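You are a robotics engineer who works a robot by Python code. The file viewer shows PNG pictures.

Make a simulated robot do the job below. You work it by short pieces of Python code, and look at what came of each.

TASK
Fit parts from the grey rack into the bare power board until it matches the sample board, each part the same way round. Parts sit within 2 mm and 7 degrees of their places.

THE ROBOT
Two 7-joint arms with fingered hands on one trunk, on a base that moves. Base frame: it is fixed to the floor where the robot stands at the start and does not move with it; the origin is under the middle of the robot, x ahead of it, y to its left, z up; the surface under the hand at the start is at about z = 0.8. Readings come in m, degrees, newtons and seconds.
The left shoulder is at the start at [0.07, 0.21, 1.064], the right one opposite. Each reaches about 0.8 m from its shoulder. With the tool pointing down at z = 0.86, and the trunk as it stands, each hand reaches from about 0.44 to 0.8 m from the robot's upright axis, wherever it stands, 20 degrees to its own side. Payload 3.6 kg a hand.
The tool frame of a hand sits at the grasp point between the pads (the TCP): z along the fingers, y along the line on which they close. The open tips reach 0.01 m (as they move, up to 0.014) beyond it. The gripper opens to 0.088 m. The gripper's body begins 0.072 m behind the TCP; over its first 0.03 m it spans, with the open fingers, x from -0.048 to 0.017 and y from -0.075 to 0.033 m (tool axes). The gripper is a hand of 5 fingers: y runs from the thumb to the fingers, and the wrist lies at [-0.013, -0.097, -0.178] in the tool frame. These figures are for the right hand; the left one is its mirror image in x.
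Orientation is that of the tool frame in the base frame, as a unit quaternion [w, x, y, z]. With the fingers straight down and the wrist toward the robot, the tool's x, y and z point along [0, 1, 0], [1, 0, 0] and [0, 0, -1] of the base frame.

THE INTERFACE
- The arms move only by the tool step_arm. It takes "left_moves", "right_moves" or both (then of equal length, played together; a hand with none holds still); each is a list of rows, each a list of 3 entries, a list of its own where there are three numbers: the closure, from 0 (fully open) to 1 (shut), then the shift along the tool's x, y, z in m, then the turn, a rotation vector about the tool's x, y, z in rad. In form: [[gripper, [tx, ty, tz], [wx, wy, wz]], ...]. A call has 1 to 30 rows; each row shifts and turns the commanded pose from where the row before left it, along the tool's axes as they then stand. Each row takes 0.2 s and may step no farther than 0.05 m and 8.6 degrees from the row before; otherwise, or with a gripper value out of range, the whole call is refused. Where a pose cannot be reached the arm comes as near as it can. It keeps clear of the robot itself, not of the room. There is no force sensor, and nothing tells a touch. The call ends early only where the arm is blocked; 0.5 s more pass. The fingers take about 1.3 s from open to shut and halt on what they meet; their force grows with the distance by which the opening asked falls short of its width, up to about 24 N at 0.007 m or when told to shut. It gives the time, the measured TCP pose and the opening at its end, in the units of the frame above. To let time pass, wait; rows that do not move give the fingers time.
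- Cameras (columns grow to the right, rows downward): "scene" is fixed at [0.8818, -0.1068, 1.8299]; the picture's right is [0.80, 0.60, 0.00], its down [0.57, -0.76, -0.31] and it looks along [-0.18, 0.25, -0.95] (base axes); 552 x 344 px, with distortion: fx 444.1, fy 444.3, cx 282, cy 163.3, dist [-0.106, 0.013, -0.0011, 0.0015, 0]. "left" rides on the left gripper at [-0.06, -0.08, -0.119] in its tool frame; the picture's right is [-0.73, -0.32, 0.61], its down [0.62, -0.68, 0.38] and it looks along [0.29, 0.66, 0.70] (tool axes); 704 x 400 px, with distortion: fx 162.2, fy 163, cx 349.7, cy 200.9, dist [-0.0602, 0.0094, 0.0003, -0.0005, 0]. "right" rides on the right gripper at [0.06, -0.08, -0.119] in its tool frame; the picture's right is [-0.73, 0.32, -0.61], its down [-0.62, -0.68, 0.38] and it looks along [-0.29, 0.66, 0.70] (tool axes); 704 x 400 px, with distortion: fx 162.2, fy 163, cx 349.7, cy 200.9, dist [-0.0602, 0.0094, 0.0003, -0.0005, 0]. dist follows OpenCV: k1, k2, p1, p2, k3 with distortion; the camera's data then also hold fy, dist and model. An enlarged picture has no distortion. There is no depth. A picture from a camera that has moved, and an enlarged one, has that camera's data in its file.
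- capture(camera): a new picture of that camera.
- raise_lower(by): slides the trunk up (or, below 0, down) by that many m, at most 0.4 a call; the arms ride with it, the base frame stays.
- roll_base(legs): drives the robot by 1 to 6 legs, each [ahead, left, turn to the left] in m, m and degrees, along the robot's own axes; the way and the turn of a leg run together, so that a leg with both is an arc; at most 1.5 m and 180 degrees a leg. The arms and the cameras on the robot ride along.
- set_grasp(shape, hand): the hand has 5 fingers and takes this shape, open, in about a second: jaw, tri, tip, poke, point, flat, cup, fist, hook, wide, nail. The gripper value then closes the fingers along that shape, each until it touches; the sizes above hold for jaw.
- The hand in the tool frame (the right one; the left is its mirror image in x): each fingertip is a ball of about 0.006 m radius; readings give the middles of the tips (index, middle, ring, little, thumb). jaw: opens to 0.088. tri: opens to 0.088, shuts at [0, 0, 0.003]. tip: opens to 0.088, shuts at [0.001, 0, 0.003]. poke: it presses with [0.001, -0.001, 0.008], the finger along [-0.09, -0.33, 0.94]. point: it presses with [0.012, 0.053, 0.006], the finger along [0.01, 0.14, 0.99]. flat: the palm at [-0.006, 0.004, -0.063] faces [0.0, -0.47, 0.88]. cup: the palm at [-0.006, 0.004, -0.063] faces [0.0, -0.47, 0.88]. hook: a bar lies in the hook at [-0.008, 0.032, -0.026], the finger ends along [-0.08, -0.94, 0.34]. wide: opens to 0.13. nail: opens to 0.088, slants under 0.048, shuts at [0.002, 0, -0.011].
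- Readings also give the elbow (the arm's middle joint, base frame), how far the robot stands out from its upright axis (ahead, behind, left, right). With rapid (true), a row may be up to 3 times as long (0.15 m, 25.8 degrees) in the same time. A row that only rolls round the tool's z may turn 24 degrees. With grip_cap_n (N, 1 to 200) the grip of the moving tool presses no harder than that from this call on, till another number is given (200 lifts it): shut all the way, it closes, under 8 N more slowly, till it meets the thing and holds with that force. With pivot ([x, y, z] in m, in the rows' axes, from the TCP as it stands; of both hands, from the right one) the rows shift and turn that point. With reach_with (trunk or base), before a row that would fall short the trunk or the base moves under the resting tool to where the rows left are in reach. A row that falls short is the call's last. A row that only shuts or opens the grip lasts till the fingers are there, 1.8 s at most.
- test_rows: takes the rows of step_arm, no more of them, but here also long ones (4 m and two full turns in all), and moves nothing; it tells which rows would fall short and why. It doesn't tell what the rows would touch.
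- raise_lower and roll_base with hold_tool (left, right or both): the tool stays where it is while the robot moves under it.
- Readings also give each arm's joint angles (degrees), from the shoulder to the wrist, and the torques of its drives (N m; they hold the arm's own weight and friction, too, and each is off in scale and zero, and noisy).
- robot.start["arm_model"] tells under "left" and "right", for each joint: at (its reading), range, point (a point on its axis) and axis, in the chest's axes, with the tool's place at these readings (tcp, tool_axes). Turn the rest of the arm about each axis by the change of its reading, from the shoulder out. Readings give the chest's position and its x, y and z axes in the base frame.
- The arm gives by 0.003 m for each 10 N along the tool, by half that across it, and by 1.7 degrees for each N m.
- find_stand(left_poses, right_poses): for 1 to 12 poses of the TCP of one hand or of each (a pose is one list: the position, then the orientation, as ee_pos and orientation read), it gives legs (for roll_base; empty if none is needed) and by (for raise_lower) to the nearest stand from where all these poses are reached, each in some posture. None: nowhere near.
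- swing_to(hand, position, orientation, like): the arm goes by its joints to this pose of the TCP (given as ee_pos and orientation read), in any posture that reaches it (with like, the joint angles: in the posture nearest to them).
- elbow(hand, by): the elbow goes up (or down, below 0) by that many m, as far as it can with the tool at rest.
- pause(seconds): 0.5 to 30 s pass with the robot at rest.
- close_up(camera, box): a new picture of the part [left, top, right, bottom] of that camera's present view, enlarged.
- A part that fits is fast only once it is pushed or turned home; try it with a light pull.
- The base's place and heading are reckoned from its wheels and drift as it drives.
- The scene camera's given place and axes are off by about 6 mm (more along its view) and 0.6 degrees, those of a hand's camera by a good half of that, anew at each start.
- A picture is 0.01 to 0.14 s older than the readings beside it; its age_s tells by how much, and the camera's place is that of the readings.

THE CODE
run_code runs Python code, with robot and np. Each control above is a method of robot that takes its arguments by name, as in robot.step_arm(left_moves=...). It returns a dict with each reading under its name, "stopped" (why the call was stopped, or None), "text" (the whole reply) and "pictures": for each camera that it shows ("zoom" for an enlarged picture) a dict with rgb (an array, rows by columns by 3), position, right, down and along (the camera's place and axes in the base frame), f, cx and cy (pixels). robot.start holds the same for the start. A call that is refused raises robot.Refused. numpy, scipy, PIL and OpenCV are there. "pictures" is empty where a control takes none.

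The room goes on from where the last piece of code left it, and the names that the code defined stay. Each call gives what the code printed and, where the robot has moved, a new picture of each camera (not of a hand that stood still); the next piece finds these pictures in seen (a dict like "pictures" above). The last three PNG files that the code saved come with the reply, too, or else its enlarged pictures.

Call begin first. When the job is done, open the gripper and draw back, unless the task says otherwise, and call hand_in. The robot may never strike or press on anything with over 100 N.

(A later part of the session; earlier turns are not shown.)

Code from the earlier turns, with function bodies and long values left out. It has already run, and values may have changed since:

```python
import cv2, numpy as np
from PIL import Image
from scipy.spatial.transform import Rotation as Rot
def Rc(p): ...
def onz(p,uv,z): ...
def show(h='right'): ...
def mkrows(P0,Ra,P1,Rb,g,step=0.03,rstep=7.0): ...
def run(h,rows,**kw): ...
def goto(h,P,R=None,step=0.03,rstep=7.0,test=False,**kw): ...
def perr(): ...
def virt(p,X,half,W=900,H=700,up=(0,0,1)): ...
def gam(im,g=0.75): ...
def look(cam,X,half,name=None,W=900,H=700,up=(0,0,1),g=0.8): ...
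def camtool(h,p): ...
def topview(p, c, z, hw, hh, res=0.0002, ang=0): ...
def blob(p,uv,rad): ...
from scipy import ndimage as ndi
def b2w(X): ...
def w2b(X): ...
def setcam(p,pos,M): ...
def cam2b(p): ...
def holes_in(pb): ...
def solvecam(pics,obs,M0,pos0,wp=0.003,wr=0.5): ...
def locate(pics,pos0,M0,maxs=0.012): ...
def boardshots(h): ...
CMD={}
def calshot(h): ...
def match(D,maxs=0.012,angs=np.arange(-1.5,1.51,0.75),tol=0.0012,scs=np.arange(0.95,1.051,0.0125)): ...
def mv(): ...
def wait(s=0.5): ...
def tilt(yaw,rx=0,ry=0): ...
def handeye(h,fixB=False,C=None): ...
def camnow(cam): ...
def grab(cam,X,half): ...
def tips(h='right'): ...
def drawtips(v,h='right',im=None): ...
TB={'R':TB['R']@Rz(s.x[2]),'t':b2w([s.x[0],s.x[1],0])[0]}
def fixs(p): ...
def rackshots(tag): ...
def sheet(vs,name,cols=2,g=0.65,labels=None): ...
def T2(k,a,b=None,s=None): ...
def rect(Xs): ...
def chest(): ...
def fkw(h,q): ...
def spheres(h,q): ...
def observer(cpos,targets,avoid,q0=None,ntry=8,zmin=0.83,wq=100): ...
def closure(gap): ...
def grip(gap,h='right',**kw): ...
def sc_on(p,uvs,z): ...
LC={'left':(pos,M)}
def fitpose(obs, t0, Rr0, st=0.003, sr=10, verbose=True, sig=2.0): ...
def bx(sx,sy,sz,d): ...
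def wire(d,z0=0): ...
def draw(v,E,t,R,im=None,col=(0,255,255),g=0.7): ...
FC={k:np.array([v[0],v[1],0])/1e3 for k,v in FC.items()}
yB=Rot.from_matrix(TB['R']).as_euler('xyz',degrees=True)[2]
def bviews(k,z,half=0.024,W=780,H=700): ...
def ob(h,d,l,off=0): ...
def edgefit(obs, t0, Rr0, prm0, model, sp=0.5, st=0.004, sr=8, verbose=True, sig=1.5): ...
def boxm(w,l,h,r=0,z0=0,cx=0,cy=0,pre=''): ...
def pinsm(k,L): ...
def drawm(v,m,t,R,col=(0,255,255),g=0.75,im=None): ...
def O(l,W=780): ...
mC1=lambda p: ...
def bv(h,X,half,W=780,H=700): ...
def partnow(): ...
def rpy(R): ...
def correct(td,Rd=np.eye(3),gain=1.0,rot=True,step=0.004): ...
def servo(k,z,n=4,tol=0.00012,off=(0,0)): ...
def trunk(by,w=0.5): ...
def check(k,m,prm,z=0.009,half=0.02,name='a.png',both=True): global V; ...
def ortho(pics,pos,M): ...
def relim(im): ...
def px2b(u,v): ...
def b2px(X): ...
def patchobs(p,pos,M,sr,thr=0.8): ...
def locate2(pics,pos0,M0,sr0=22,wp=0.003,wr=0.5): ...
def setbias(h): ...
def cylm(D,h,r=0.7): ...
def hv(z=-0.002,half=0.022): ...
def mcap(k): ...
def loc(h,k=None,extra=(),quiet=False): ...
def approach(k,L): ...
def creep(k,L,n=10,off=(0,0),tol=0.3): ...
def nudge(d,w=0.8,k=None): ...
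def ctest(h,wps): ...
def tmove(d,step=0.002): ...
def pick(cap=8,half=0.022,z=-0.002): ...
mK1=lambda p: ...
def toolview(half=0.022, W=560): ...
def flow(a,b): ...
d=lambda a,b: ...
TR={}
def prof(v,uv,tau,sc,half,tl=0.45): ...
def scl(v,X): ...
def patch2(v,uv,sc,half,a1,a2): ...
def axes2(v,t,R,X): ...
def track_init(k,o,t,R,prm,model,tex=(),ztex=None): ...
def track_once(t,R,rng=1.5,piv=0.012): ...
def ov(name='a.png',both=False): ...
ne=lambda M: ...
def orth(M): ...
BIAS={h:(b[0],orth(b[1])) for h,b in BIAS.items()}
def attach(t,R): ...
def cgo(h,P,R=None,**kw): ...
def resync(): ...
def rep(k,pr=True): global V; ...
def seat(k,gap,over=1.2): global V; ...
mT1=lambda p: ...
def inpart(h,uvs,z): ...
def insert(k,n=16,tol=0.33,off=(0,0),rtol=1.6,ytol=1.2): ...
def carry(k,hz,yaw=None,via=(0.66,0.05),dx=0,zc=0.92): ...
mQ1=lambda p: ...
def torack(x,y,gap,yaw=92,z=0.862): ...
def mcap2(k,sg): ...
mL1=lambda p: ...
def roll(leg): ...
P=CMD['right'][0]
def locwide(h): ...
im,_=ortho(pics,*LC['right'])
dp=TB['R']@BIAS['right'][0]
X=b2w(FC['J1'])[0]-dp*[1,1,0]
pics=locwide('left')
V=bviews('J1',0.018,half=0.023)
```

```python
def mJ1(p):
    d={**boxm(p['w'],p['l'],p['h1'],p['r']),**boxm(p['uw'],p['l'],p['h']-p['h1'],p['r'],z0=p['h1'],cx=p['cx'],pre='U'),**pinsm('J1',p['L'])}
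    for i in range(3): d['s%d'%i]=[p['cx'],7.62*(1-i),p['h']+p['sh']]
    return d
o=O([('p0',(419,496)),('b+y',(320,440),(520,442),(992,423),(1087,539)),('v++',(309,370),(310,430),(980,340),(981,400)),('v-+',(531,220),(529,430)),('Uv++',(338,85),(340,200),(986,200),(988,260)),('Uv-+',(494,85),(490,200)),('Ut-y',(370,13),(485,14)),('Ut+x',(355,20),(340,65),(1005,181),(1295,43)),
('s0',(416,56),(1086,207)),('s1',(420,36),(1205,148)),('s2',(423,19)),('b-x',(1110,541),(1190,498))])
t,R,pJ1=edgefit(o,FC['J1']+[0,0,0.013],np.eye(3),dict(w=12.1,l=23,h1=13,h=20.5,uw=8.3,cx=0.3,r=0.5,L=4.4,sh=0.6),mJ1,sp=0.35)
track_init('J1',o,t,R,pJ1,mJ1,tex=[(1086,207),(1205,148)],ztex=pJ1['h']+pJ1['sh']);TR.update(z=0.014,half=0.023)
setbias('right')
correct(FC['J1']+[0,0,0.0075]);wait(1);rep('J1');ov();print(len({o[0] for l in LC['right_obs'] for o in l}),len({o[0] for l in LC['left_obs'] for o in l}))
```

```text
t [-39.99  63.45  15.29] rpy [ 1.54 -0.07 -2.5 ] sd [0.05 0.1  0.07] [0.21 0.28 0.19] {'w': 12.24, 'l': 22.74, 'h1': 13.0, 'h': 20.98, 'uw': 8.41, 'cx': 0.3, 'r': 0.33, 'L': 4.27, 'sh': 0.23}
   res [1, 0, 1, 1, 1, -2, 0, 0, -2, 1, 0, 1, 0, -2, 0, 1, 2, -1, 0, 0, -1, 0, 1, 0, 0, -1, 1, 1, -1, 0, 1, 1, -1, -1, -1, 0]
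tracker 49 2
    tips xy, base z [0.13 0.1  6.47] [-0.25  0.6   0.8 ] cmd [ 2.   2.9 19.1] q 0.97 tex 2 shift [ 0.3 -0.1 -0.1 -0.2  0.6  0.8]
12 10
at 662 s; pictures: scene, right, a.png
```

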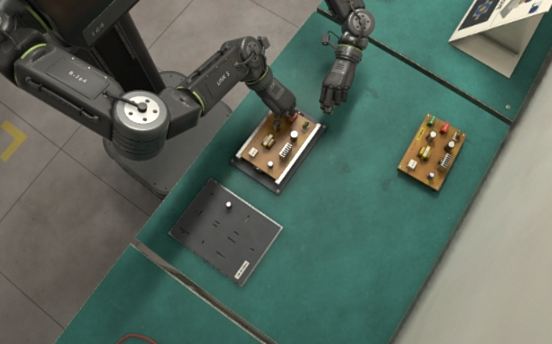

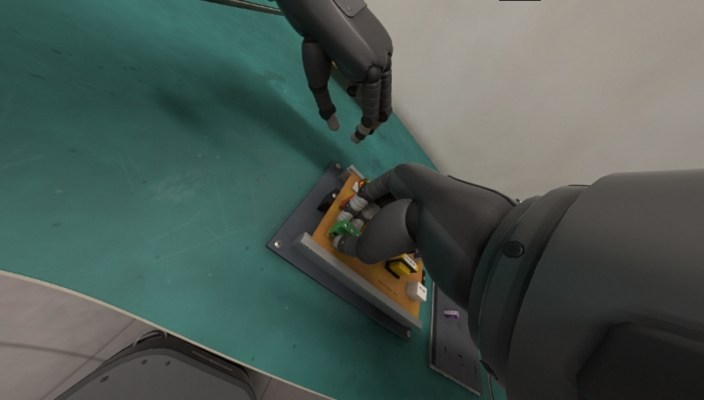

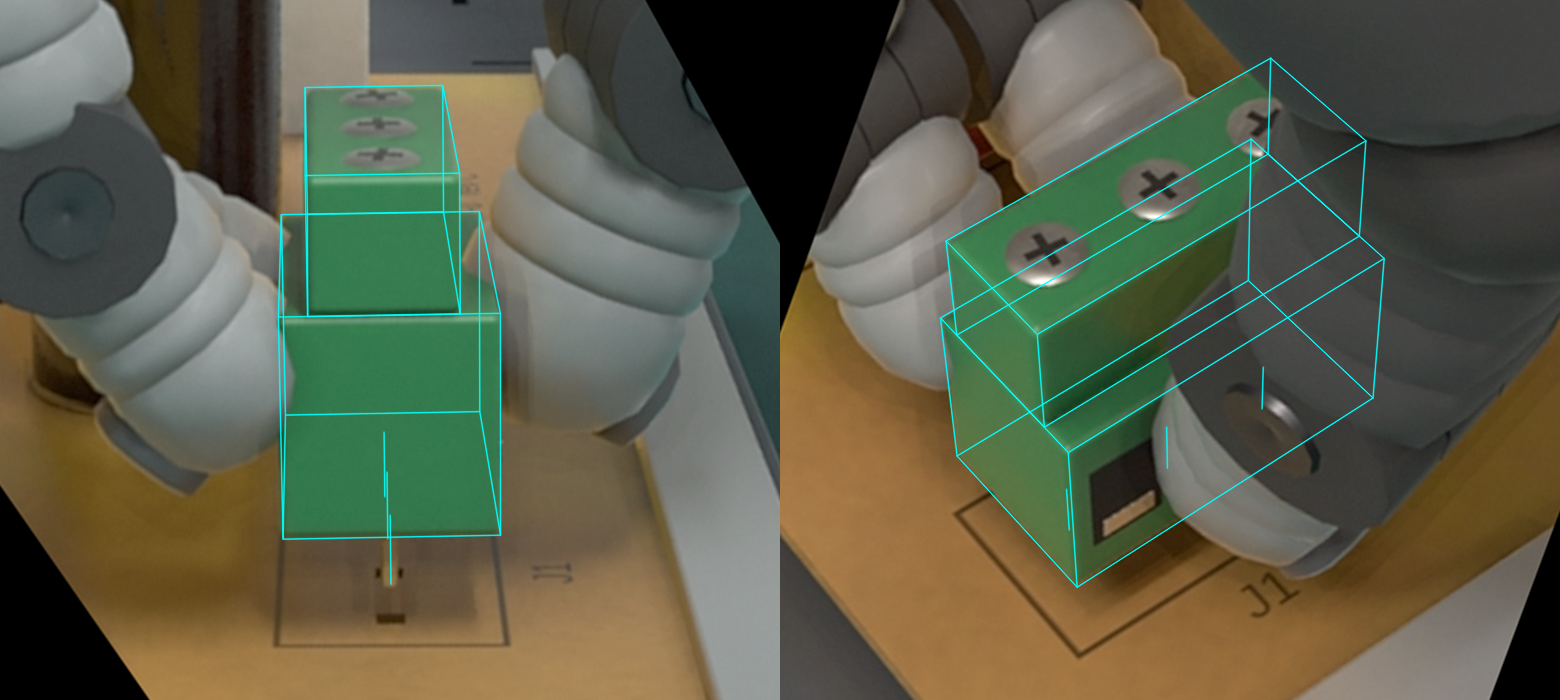

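```python
insert('J1',ytol=1.4);ov()
```

```text
tips xy, base z [0.14 0.1  6.46] [-0.25  0.6   0.8 ] cmd [ 2.   2.9 19.1] q 0.97 tex 2 shift [0. 0. 0. 0. 0. 0.]
[-0.05 -0.04 -0.9 ]    tips xy, base z [-0.82 -0.69  5.65] [-1.76  3.45  3.1 ] cmd [ 1.9  2.9 18.2] q 0.94 tex 2 shift [ 0.4 -0.   0.  -1.6  2.8  2.4]
rot    tips xy, base z [-0.03 -0.36  5.33] [ 0.44  0.79 -0.64] cmd [ 1.8  2.8 18.3] q 0.95 tex 2 shift [-0.1  0.2  0.1  0.8 -0.3 -1.5]
[ 0.01  0.14 -0.22]    tips xy, base z [-0.02 -0.39  5.34] [ 0.43  0.8  -0.64] cmd [ 1.8  2.9 18.1] q 0.95 tex 2 shift [0. 0. 0. 0. 0. 0.]
[ 0.01  0.15 -0.22]    tips xy, base z [-0.04 -0.36  5.37] [ 0.45  0.83 -0.63] cmd [ 1.8  3.1 17.9] q 0.96 tex 2 shift [0. 0. 0. 0. 0. 0.]
[ 0.02  0.15 -0.24]    tips xy, base z [-0.38 -0.16  5.53] [ 0.07  0.73 -2.36] cmd [ 1.8  3.2 17.6] q 0.98 tex 2 shift [-0.4  0.3  0.2 -0.4 -0.1 -1.7]
rot    tips xy, base z [-0.41 -0.08  6.12] [-0.09  0.12 -0.86] cmd [ 1.8  3.4 17.6] q 0.95 tex 2 shift [0. 0. 0. 0. 0. 0.]
[ 0.16  0.03 -0.69]    tips xy, base z [ 0.04 -0.42  4.79] [ 1.1  -0.46  2.21] cmd [ 1.9  3.4 16.9] q 0.92 tex 2 shift [-0.4 -0.2 -0.5  1.2 -0.5  3.1]
rot    tips xy, base z [-0.98  0.19  5.19] [ 0.43 -0.22  0.77] cmd [ 2.1  3.8 17.2] q 0.93 tex 2 shift [0. 0. 0. 0. 0. 0.]
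[ 0.39 -0.08 -0.13]    tips xy, base z [0.6  0.44 4.54] [-0.8  -0.85 -2.26] cmd [ 2.5  3.7 17.1] q 0.95 tex 2 shift [-0.2  0.5  0.2 -1.2 -0.6 -3. ]
rot    tips xy, base z [0.7  0.65 5.86] [ 1.8  -1.34 -2.03] cmd [ 2.3  3.4 17.5] q 0.98 tex 2 shift [ 0.1 -0.3  0.3  2.1 -1.2 -1.4]
rot    tips xy, base z [ 0.42 -0.18  5.03] [0.82 0.19 0.9 ] cmd [ 2.1  3.4 17.2] q 0.94 tex 2 shift [ 0.3 -0.6 -0.1  0.3  0.6  1.4]
[-0.17  0.07 -0.04]    tips xy, base z [ 0.41 -0.11  4.95] [1.32 0.64 3.39] cmd [ 1.9  3.5 17.2] q 0.93 tex 2 shift [ 0.2 -0.1 -0.1  0.5  0.5  2.5]
rot    tips xy, base z [-0.24  0.28  6.48] [-0.81 -0.52 -1.03] cmd [ 1.7  3.7 17.4] q 0.95 tex 2 shift [-0.3  0.2  0.1 -1.2 -0.7 -2. ]
[ 0.1  -0.11 -0.91]    tips xy, base z [-0.87  0.02  4.69] [-0.87 -0.62 -1.09] cmd [ 1.8  3.6 16.5] q 0.95 tex 2 shift [-0.   0.   0.1 -0.  -0.1 -0. ]
[ 0.35 -0.01  0.17]    tips xy, base z [-0.81 -0.23  4.71] [-0.74 -0.31  0.05] cmd [ 2.2  3.6 16.7] q 0.94 tex 2 shift [ 0.1 -0.3 -0.   0.1  0.3  1.1]
[0.32 0.09 0.15]    tips xy, base z [-0.68 -0.87  4.27] [-0.73 -0.36  0.11] cmd [ 2.5  3.7 16.8] q 0.93 tex 2 shift [ 0.   0.  -0.   0.   0.   0.1]
not in
at 684 s; pictures: scene, a.png
```

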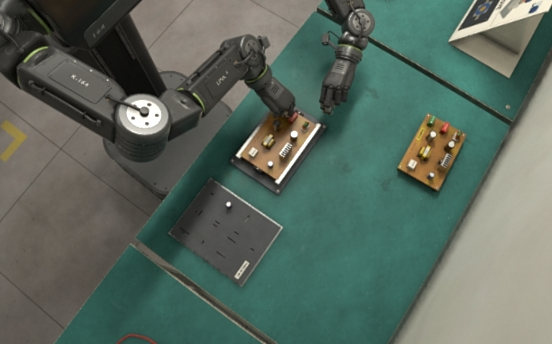

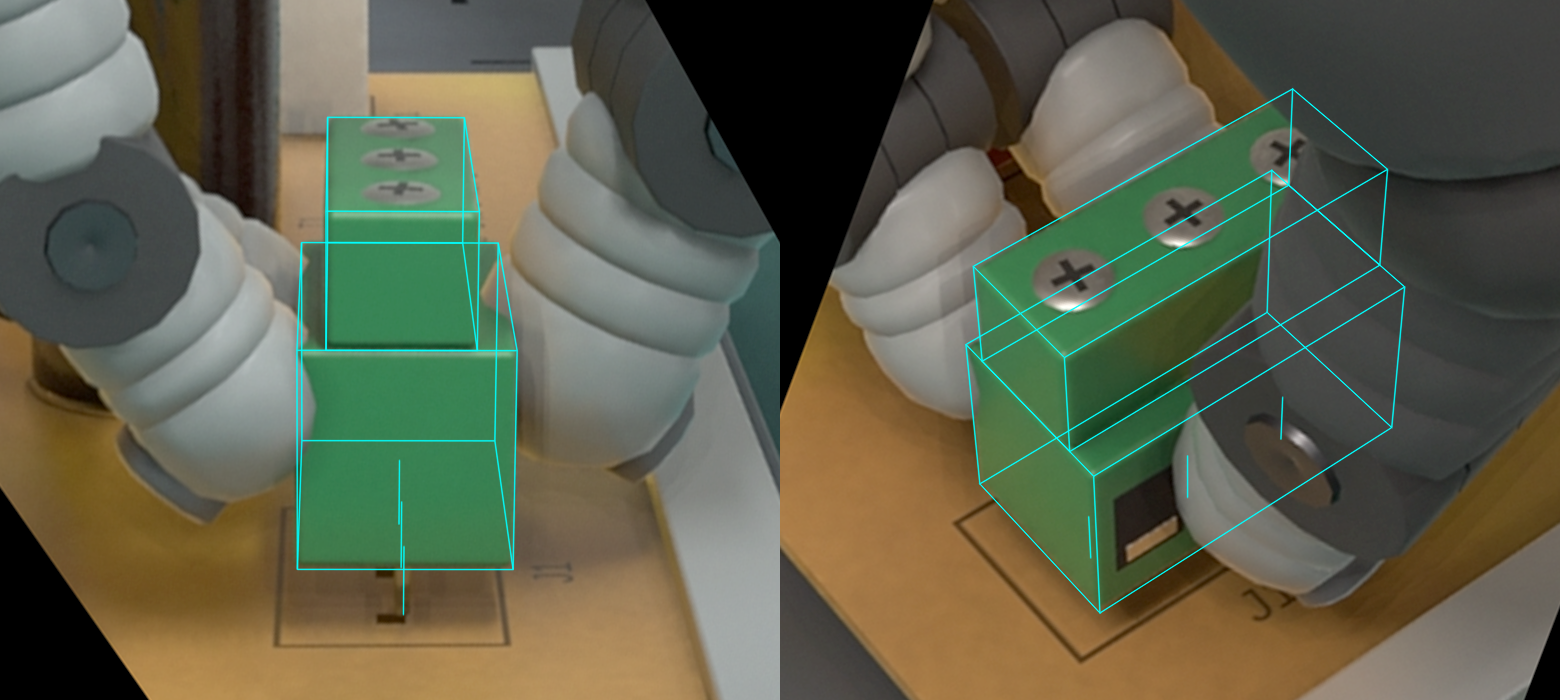

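```python
def insert2(k,n=20,half=7.62,lim=0.45):
    L=TR['prm']['L'];e=rep(k);hist=[]
    for i in range(n):
        t,R=partnow();tip=e[2]-L;a=rpy(R);hist.append(Rot.from_matrix(R).as_rotvec())
        if tip<-0.7: print('IN');return True
        ex=e[:2];worst=max(abs(ex[0])+half*abs(np.radians(a[2])),abs(ex[1]))
        if worst<lim and tip<1.6:
            dz=max(tip,0)+1.3;e=nudge((-0.4*ex[0],-0.4*ex[1],-dz),k=k)
            if e[2]-L<-0.7: print('IN');return True
            if np.abs(e[:2]).max()<0.55:
                e=nudge((-0.3*e[0],-0.3*e[1],-0.7),k=k);dz+=0.7
                if e[2]-L<-0.7: print('IN');return True
            e=nudge((-0.3*e[0],-0.3*e[1],dz-max(tip,0)+0.8),k=k);continue
        m=np.mean(hist[-3:],0)
        if len(hist)>=3 and np.degrees(np.abs(m)).max()>1.5:
            correct(FC[k]+[0,0,(L+1.0)/1e3],Rot.from_rotvec(-m*0.7).as_matrix()@R,gain=0.4);wait(0.8);print('rot',end='');e=rep(k);hist=[];continue
        e=nudge((-0.35*ex[0],-0.35*ex[1],-0.5*(tip-0.9)),k=k)
    print('not in');return False
nudge((0,0,0.9));insert2('J1');ov()
```

```text
tips xy, base z [-0.47 -0.6   4.48] [-0.73 -0.32  0.12] cmd [ 2.5  3.7 17.7] q 0.94 tex 2 shift [ 0.  -0.1 -0.   0.   0.   0. ]
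[0.16 0.21 0.34]    tips xy, base z [-0.07  0.09  5.53] [-0.69 -0.29  0.09] cmd [ 2.7  3.9 18.1] q 0.95 tex 2 shift [ 0.  -0.  -0.1  0.   0.  -0. ]
[ 0.03 -0.04 -2.57]    tips xy, base z [ 0.78 -0.19  4.72] [-0.78 -0.56 -0.7 ] cmd [ 2.7  3.9 15.5] q 0.93 tex 2 shift [-0.1  0.3  0.1 -0.1 -0.3 -0.8]
[-0.23  0.06  2.1 ]    tips xy, base z [0.47 0.13 5.74] [-0.76 -0.54 -0.69] cmd [ 2.5  3.9 17.6] q 0.94 tex 2 shift [0. 0. 0. 0. 0. 0.]
[-0.16 -0.05 -0.29]    tips xy, base z [-0.22 -0.21  5.34] [-2.76  0.47 -0.49] cmd [ 2.3  3.9 17.3] q 0.96 tex 2 shift [ 0.3 -0.2 -0.2 -2.   1.   0.2]
[ 0.09  0.09 -2.38]left n 7 rms 0.12 dpos [ 2.5  -0.91  0.49] drot [ 0.    0.09 -0.14]
    tips xy, base z [-0.33 -0.4   2.46] [-2.56  0.19  0.12] cmd [ 2.4  4.  14.9] q 0.96 tex 2 shift [ 0.1 -0.   0.   0.2 -0.3  0.7]
IN
at 693 s; pictures: scene, a.png
```

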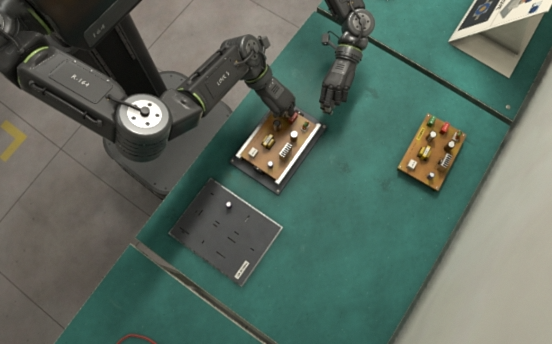

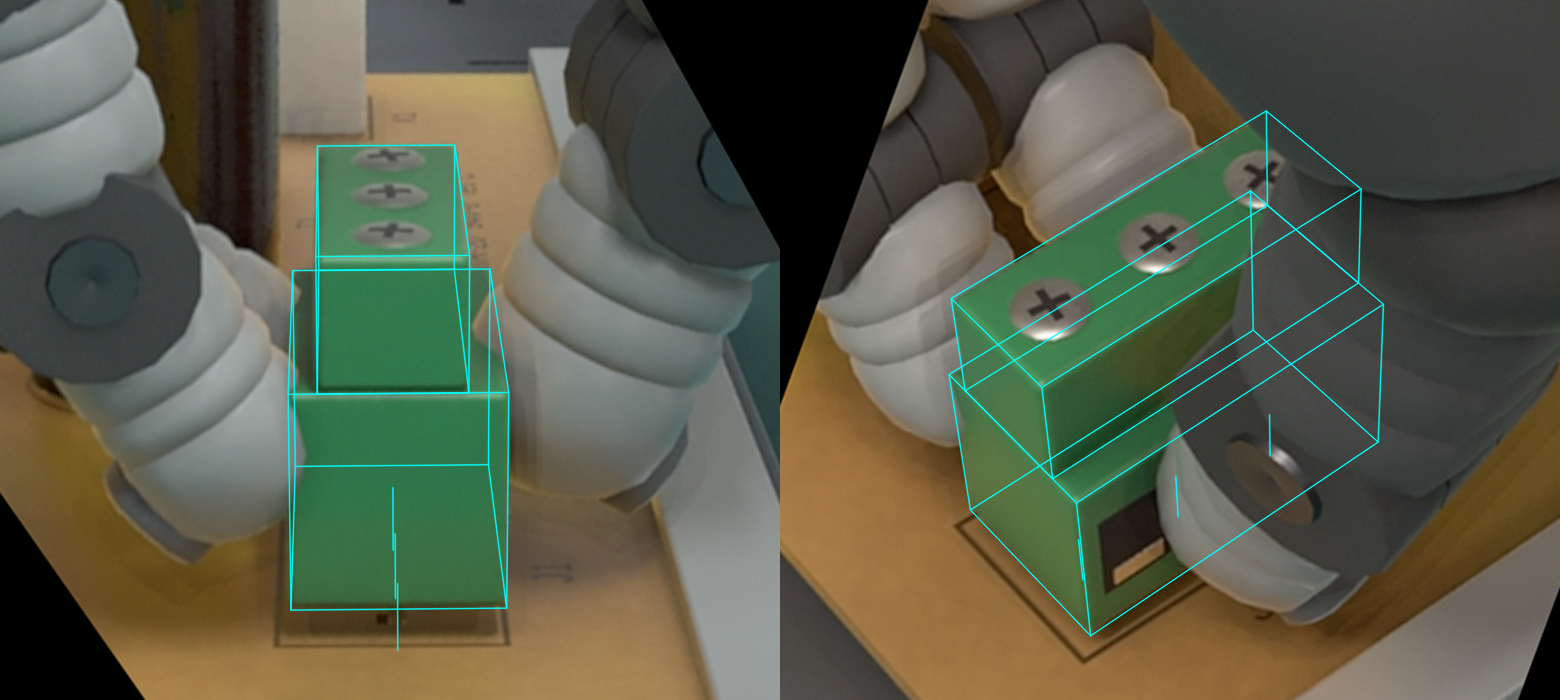

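```python
def tryrep(k):
    try: return rep(k)
    except Exception as ex: print('no reading:',ex)
for d in [(0.1,0.1,-1.2),(0,0,-1.2),(0,0,-1.0)]:
    nudge(d);e=tryrep('J1')
ov('b.png')
grip(0.019);wait(0.5);cgo('right',CMD['right'][0]+[0,0,0.03],step=0.005);wait(0.8)
V=bviews('J1',0.012,half=0.023);sheet([drawm(V[h],mJ1({**pJ1,'r':0}),FC['J1'],np.eye(3)) for h in V],'a.png')
```

```text
tips xy, base z [-0.49  0.29  1.45] [ 0.54  6.92 -0.33] cmd [ 2.5  4.1 13.7] q 0.92 tex 2 shift [ 0.9  0.3 -0.4  3.1  6.7 -0.6]
left n 7 rms 0.18 dpos [ 1.12 -1.15  0.58] drot [0.02 0.08 0.11]
    tips xy, base z [-0.2   0.46  0.39] [ 0.27  5.06 -1.34] cmd [ 2.5  4.1 12.5] q 0.83 tex 2 shift [ 0.2 -0.  -0.4 -0.3 -1.8 -1.3]
    tips xy, base z [-0.34  0.48  0.66] [ 0.05  5.83 -1.98] cmd [ 2.5  4.1 11.5] q 0.86 tex 2 shift [ 0.   0.   0.5 -0.2  0.8 -0.6]
left n 14 rms 0.19 dpos [ 1.16 -1.27  0.55] drot [0.02 0.05 0.09]
right n 12 rms 0.16 dpos [-2.54 -3.88  0.36] drot [ 0.16 -0.04  0.38]
at 702 s; pictures: scene, right, b.png, a.png
```

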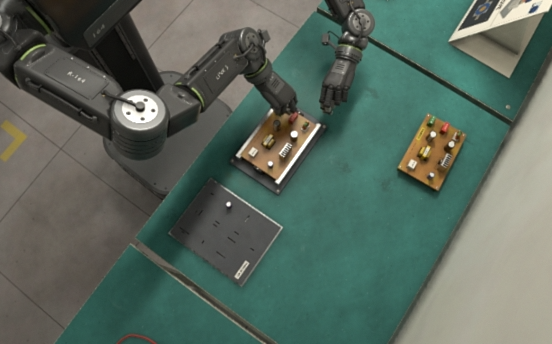

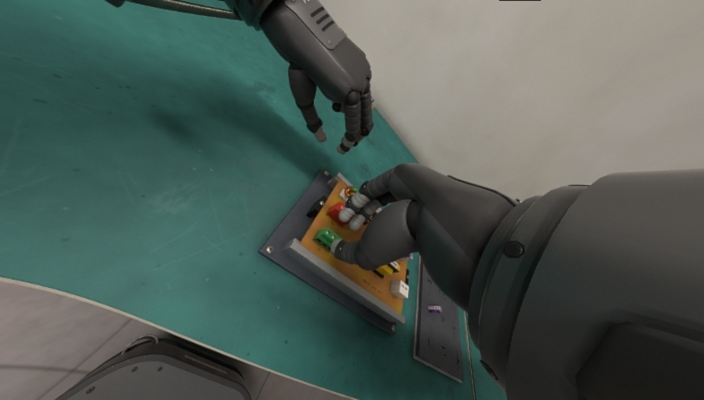

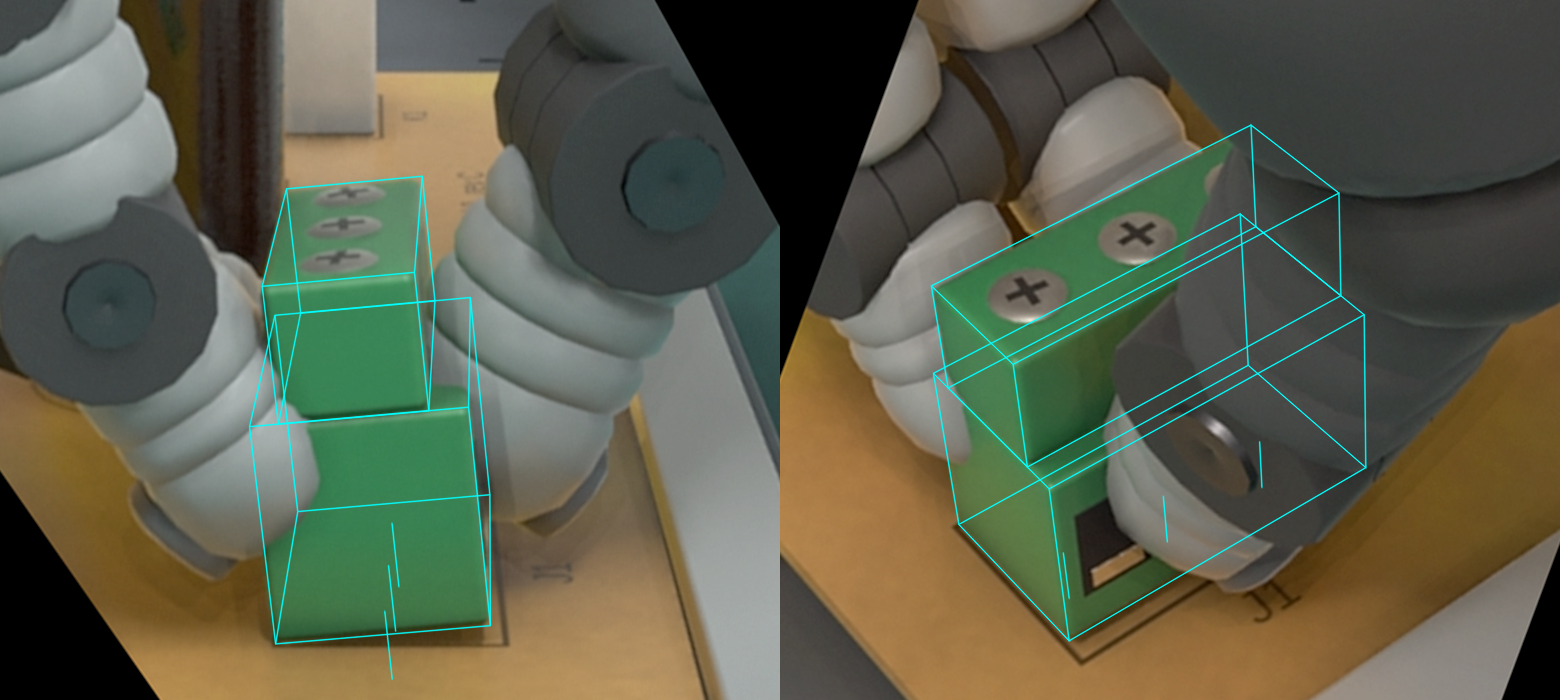

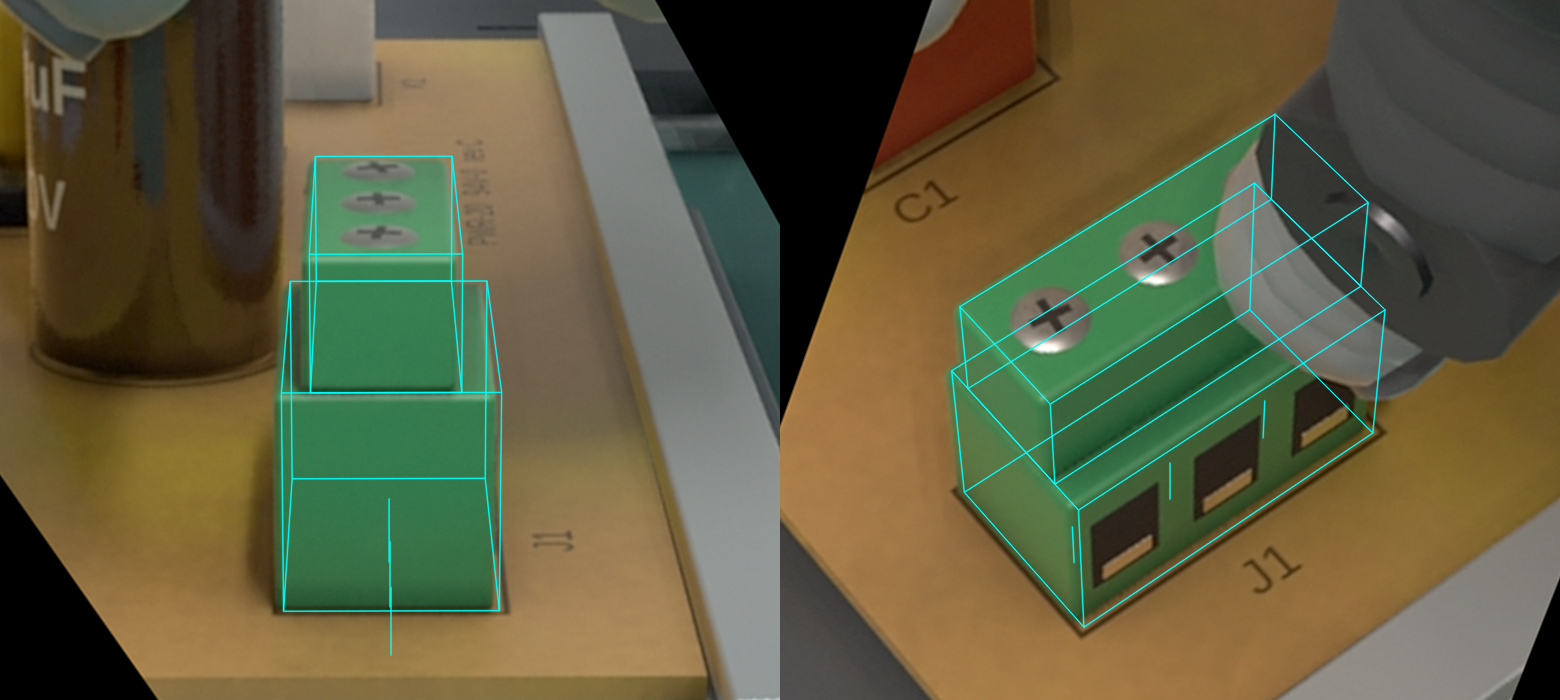

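```python
TR.clear()
P=CMD['right'][0];cgo('right',[P[0],P[1],0.93],step=0.015)
cgo('right',[0.60,0.06,0.93],10);wait(1)
pics=locwide('right')
vr=look('right',b2w([0,0,0.012])[0],0.105,W=1200,H=760,up=(0,0,1))
vl=look('left',b2w([0,0.02,0.012])[0],0.06,W=1200,H=560)
Image.fromarray(np.vstack([gam(vr['rgb'],0.7),gam(vl['rgb'],0.7)])).save('b.png')
cgo('right',[0.58,-0.10,0.99],20);cgo('left',CMD['left'][0]+[0,0.02,0.09]);cgo('left',CMD['left'][0]+[-0.05,0.10,0.02]);wait(1)
def stop(c,z,ang):
    ps=[grab('scene',np.array([c[0],c[1]+dy,z+0.01]),0.075) for dy in (0.04,-0.04)]
    ims=[topview(p,c,z,0.11,0.08,0.0002,ang)[0] for p in ps];im=ims[0].copy();im[:,550:]=np.where(ims[1][:,550:].sum(2,keepdims=True)>0,ims[1][:,550:],im[:,550:]);return im
cs=onz(fixs(z_sample),[[262,33],[410,112],[301,321],[148,234]],0.8165);d=cs[0]-cs[3]+cs[1]-cs[2];print(cs,np.linalg.norm(cs[0]-cs[3]))
Image.fromarray(np.vstack([gam(stop(TB['t'],TB['t'][2],yB),0.9),gam(stop(cs.mean(0),0.8165,np.degrees(np.arctan2(-d[0],d[1]))),0.9)])).save('a.png')
```

```text
right n 20 rms 0.11 dpos [ 0.85 -2.76  1.31] drot [ 0.29 -0.03  0.27]
[[0.9046507  0.4823749  0.8165    ]
 [1.0143757  0.49141782 0.8165    ]
 [1.02883284 0.32189662 0.8165    ]
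 [0.91831176 0.31331617 0.8165    ]] 0.1696097802280326
at 712 s; pictures: scene, right, left, b.png, a.png
```

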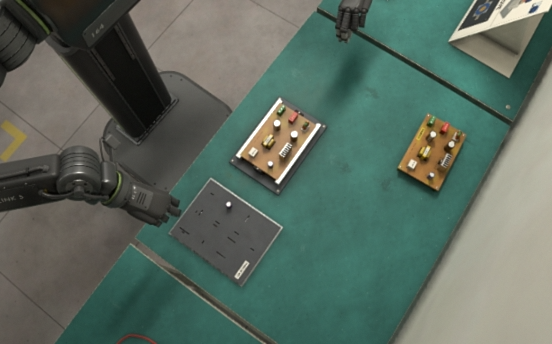

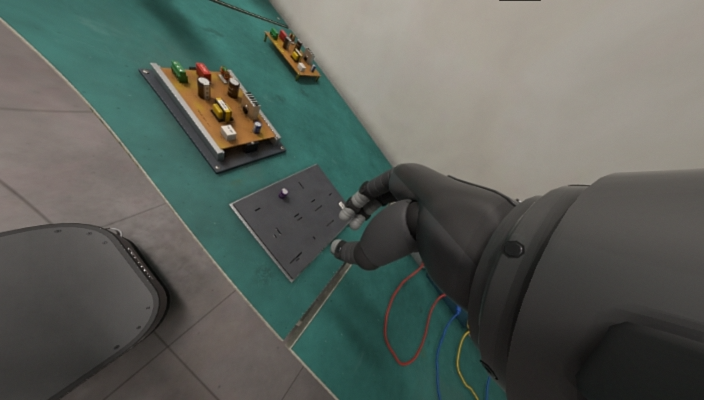

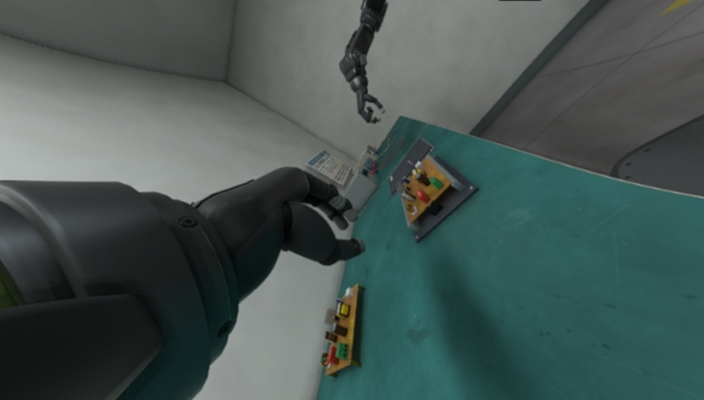

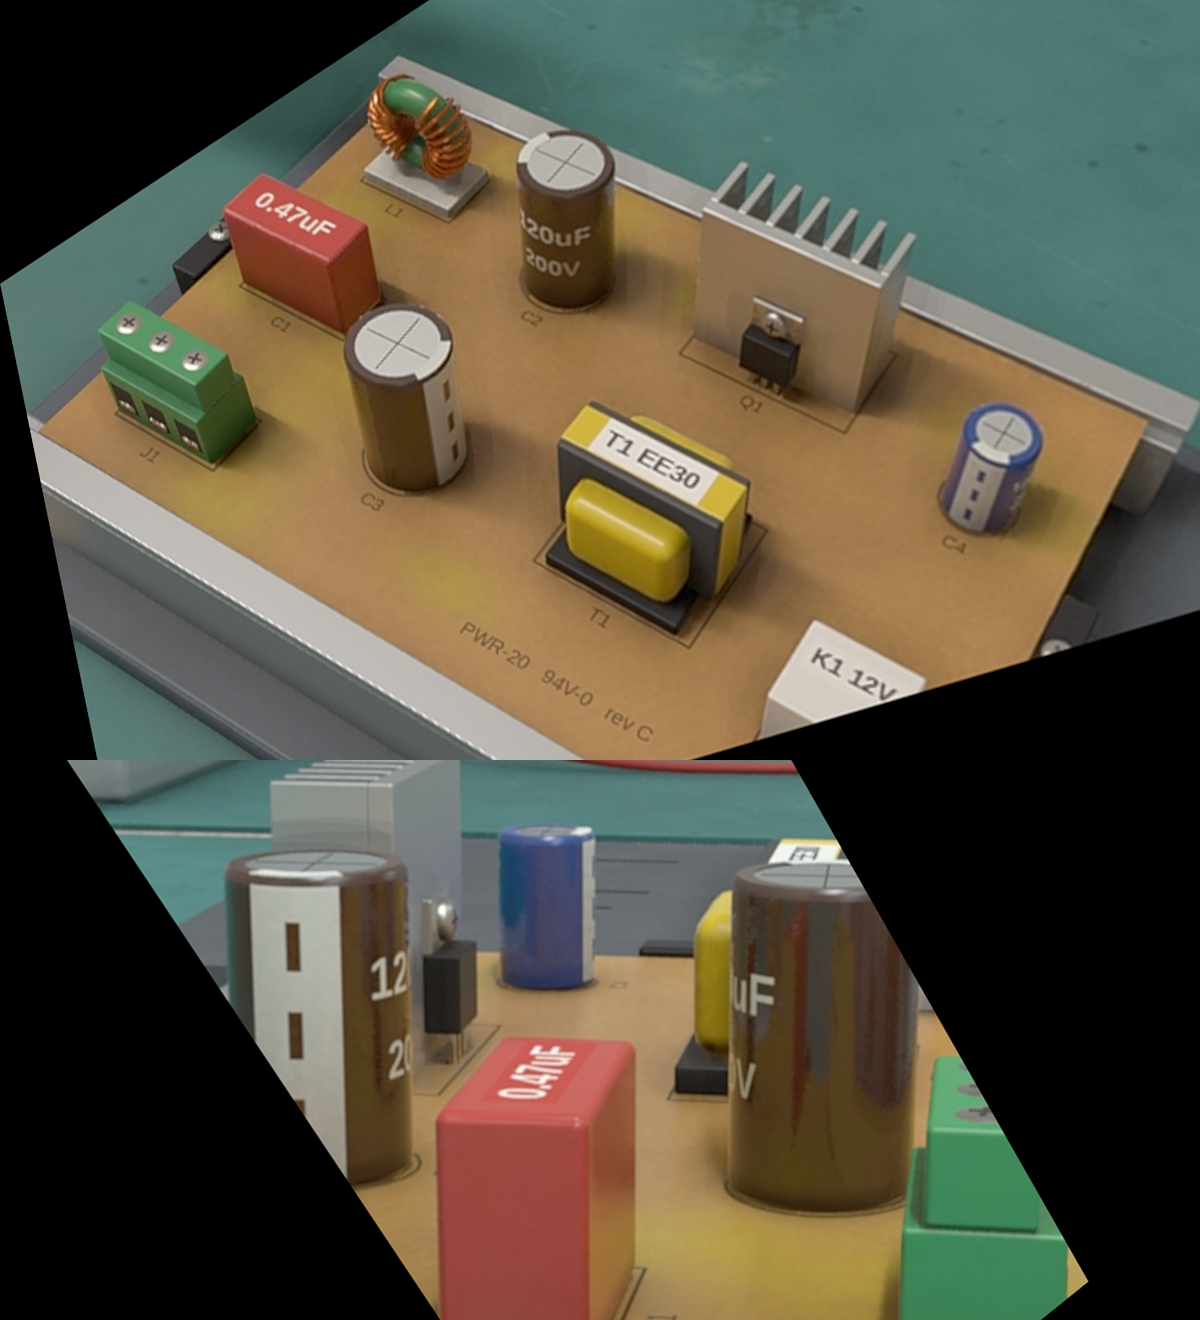

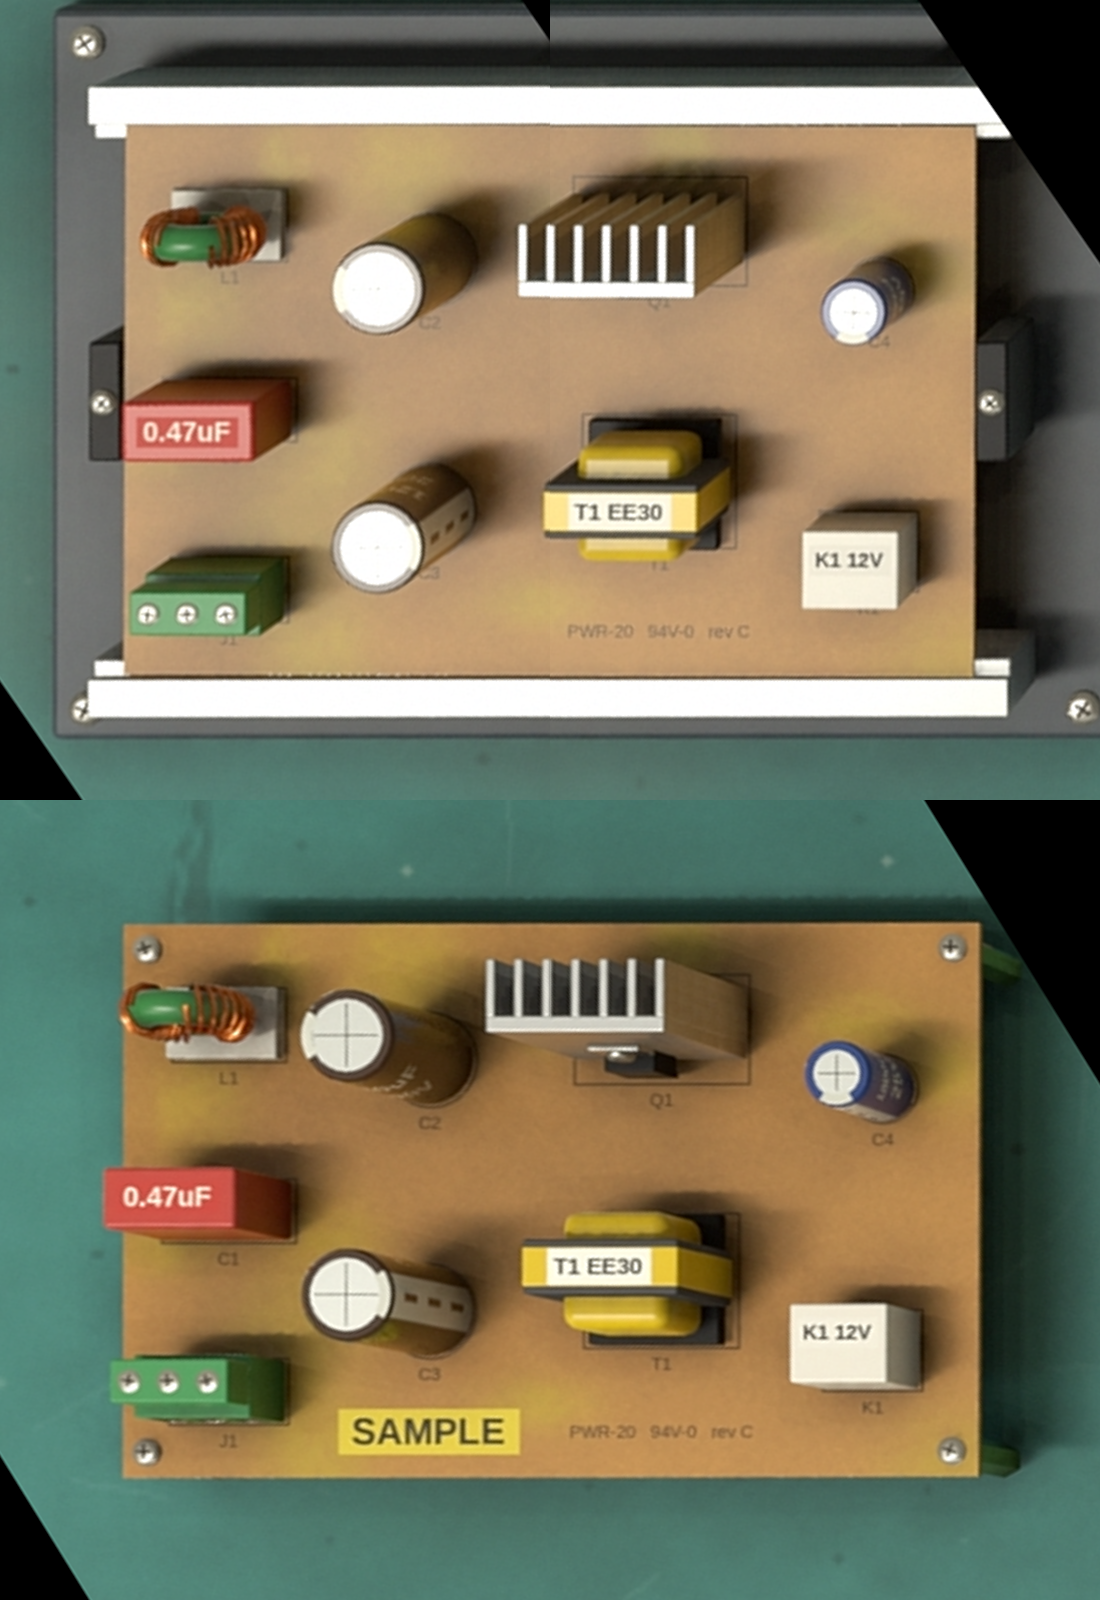

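```python
cgo('right',[0.715,0.165,0.93],25);wait(1);pics=locwide('right')
ims=[]
for k,h in [('C4',0.0209),('C2',0.0309),('C3',0.0309)]:
    p=setcam(grab('right',b2w(FC[k]+[0,0,h])[0],0.016),*LC['right']);im,to=topview(p,FC[k][:2],h,0.012,0.012,0.00005)
    g_=cv2.GaussianBlur(im.mean(2).astype(np.float32),(0,0),1.2);best=None;s=np.linspace(-1,1,61)*(65 if k=='C4' else 110)
    for a in np.radians(np.arange(-12,12.1,0.25)):
        for dx in range(-20,21,1):
            dy=np.arange(-20,21)[:,None];xs=np.r_[s*np.cos(a),-s*np.sin(a)]+239.5+dx;ys=np.r_[s*np.sin(a),s*np.cos(a)]+239.5+dy
            val=ndi.map_coordinates(g_,[ys,np.broadcast_to(xs,ys.shape)],order=1).mean(1);j=val.argmin()
            if best is None or val[j]<best[0]: best=(val[j],np.degrees(a),dx*0.05,(j-20)*0.05)
    print(k,'twist %.1f deg, top offset %.2f %.2f mm'%best[1:]);im=gam(im);cv2.line(im,(240,0),(240,479),(0,255,255),1);cv2.line(im,(0,240),(479,240),(0,255,255),1);ims.append(im)
im,_=ortho(pics,*LC['right']);Image.fromarray(gam(im)).save('b.png');sheet(ims,'a.png',3)
```

```text
right n 21 rms 0.14 dpos [-0.31 -2.53 -1.78] drot [ 0.14 -0.23  0.14]
C4 twist 1.8 deg, top offset 0.30 -0.05 mm
C2 twist -0.8 deg, top offset 0.30 -0.35 mm
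C3 twist -2.0 deg, top offset 0.40 -0.10 mm
at 716 s; pictures: scene, right, b.png, a.png
```

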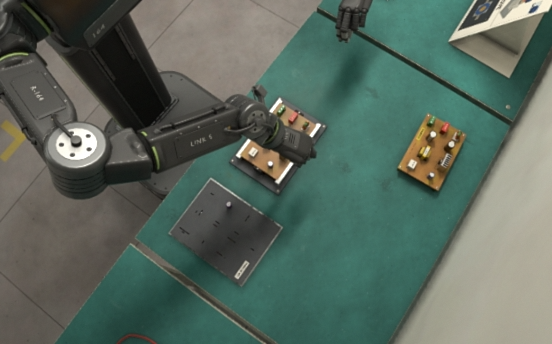

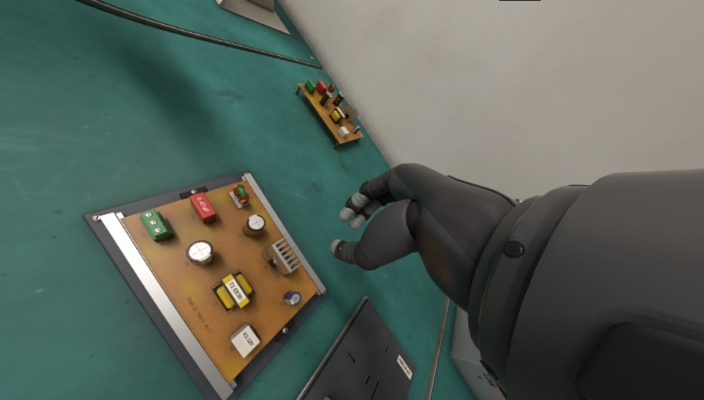

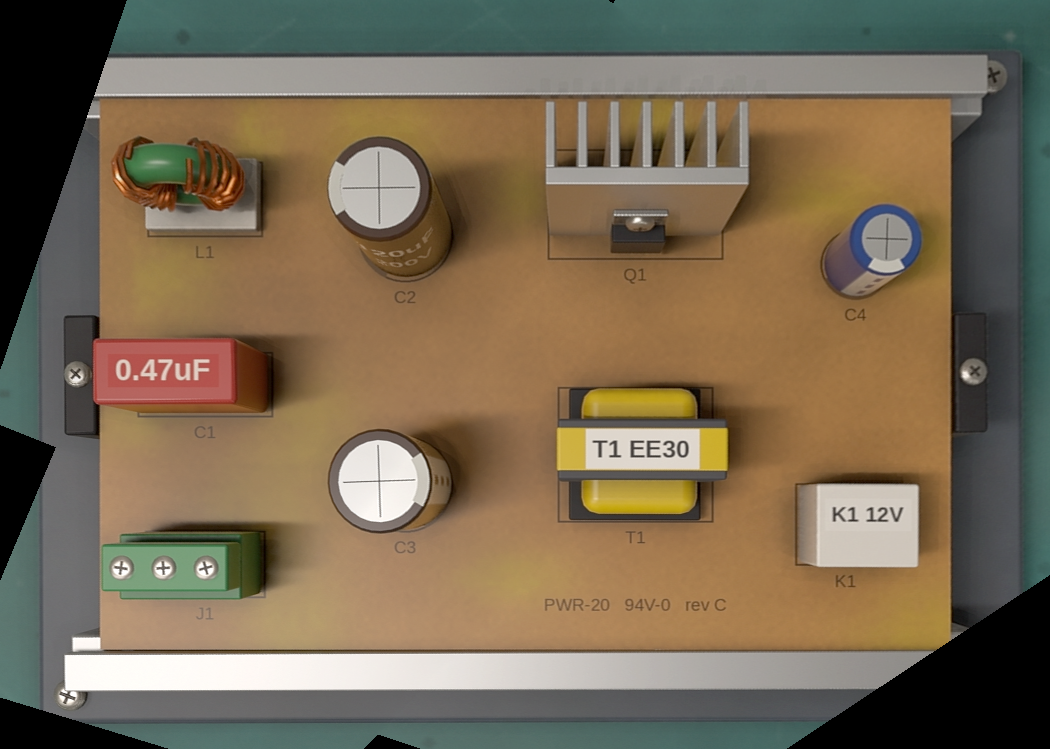

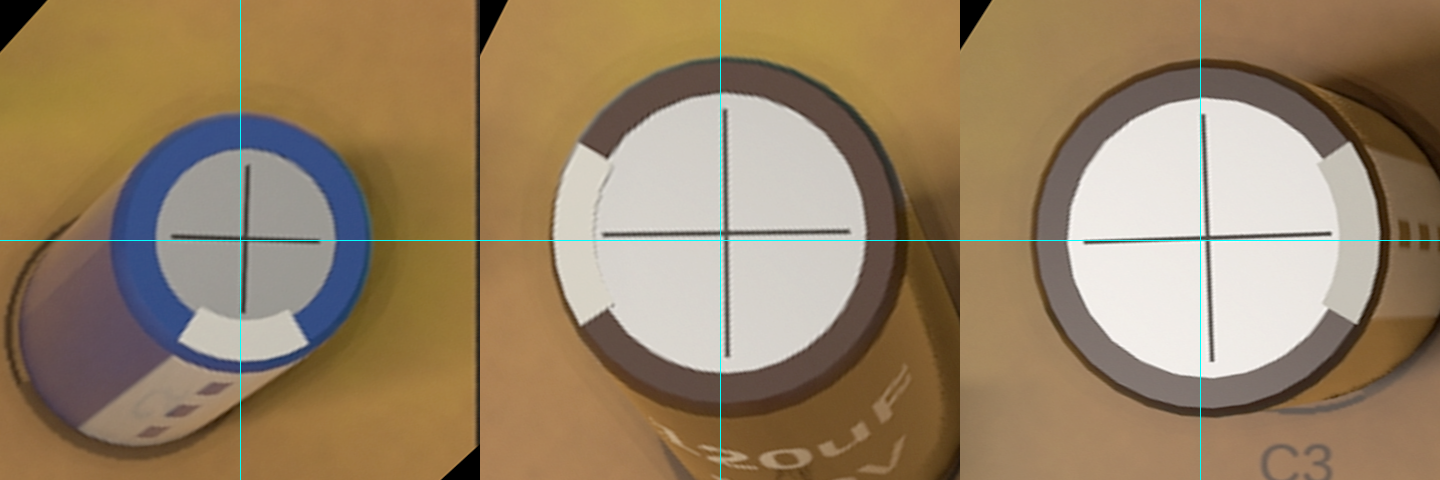

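```python
cgo('right',[0.66,0.10,1.0],25)
cgo('right',[0.58,-0.12,1.05],20)
cgo('left',CMD['left'][0]+np.array([-0.03,0,0.06]))
grip(0.088); grip(0.088,'left'); r=wait(1)
print(CMD)
```

```text
{'right': (array([ 0.58, -0.12,  1.05]), array([[-0.34202014,  0.93969262,  0.        ],
       [ 0.93969262,  0.34202014,  0.        ],
       [ 0.        ,  0.        , -1.        ]])), 'left': (array([0.63336657, 0.4519232 , 1.03503357]), array([[ 0.94224752,  0.02070834,  0.33427649],
       [ 0.19456814, -0.84623224, -0.49601838],
       [ 0.27260382,  0.53241165, -0.80138941]]))}
at 733 s; pictures: scene, right, left
```

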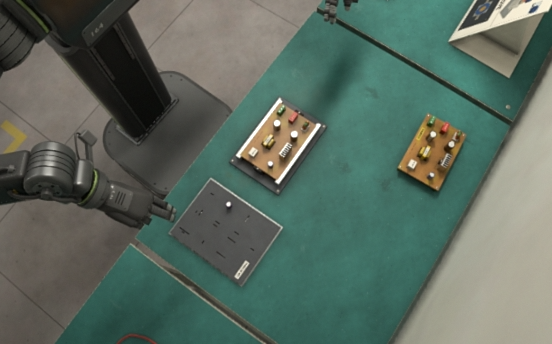

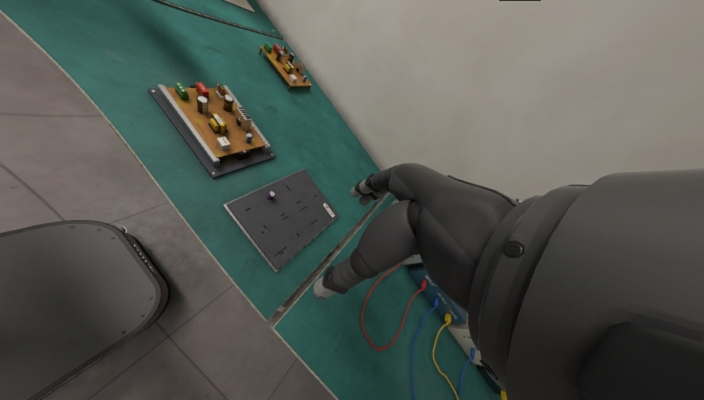

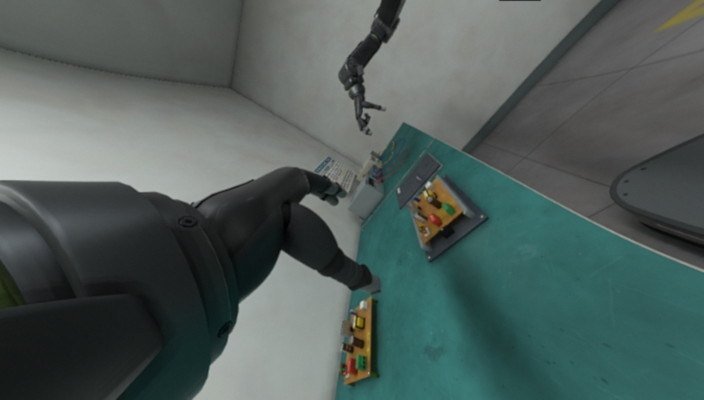

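```python
from PIL import Image
a=robot.close_up(camera='scene',box=[225,90,335,200])['pictures']['zoom']['rgb']
b=robot.close_up(camera='scene',box=[377,98,487,208])['pictures']['zoom']['rgb']
h=min(a.shape[0],b.shape[0])
im=Image.fromarray(np.hstack([a[:h],b[:h]]).astype('uint8'))
im=im.resize((im.width*2,im.height*2),Image.LANCZOS) if im.width<900 else im
im.save('final.png'); print(im.size)
```

```text
(1104, 347)
at 735 s; pictures: final.png
```

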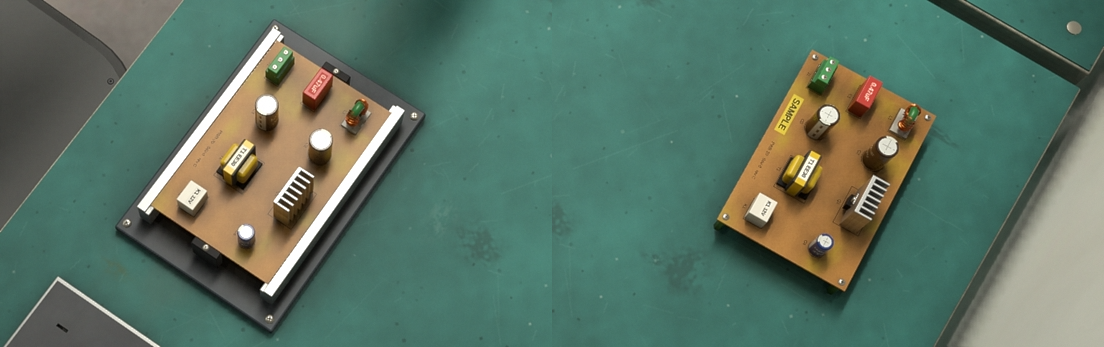

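Request:
hand_in()

```text
Handed in.
```

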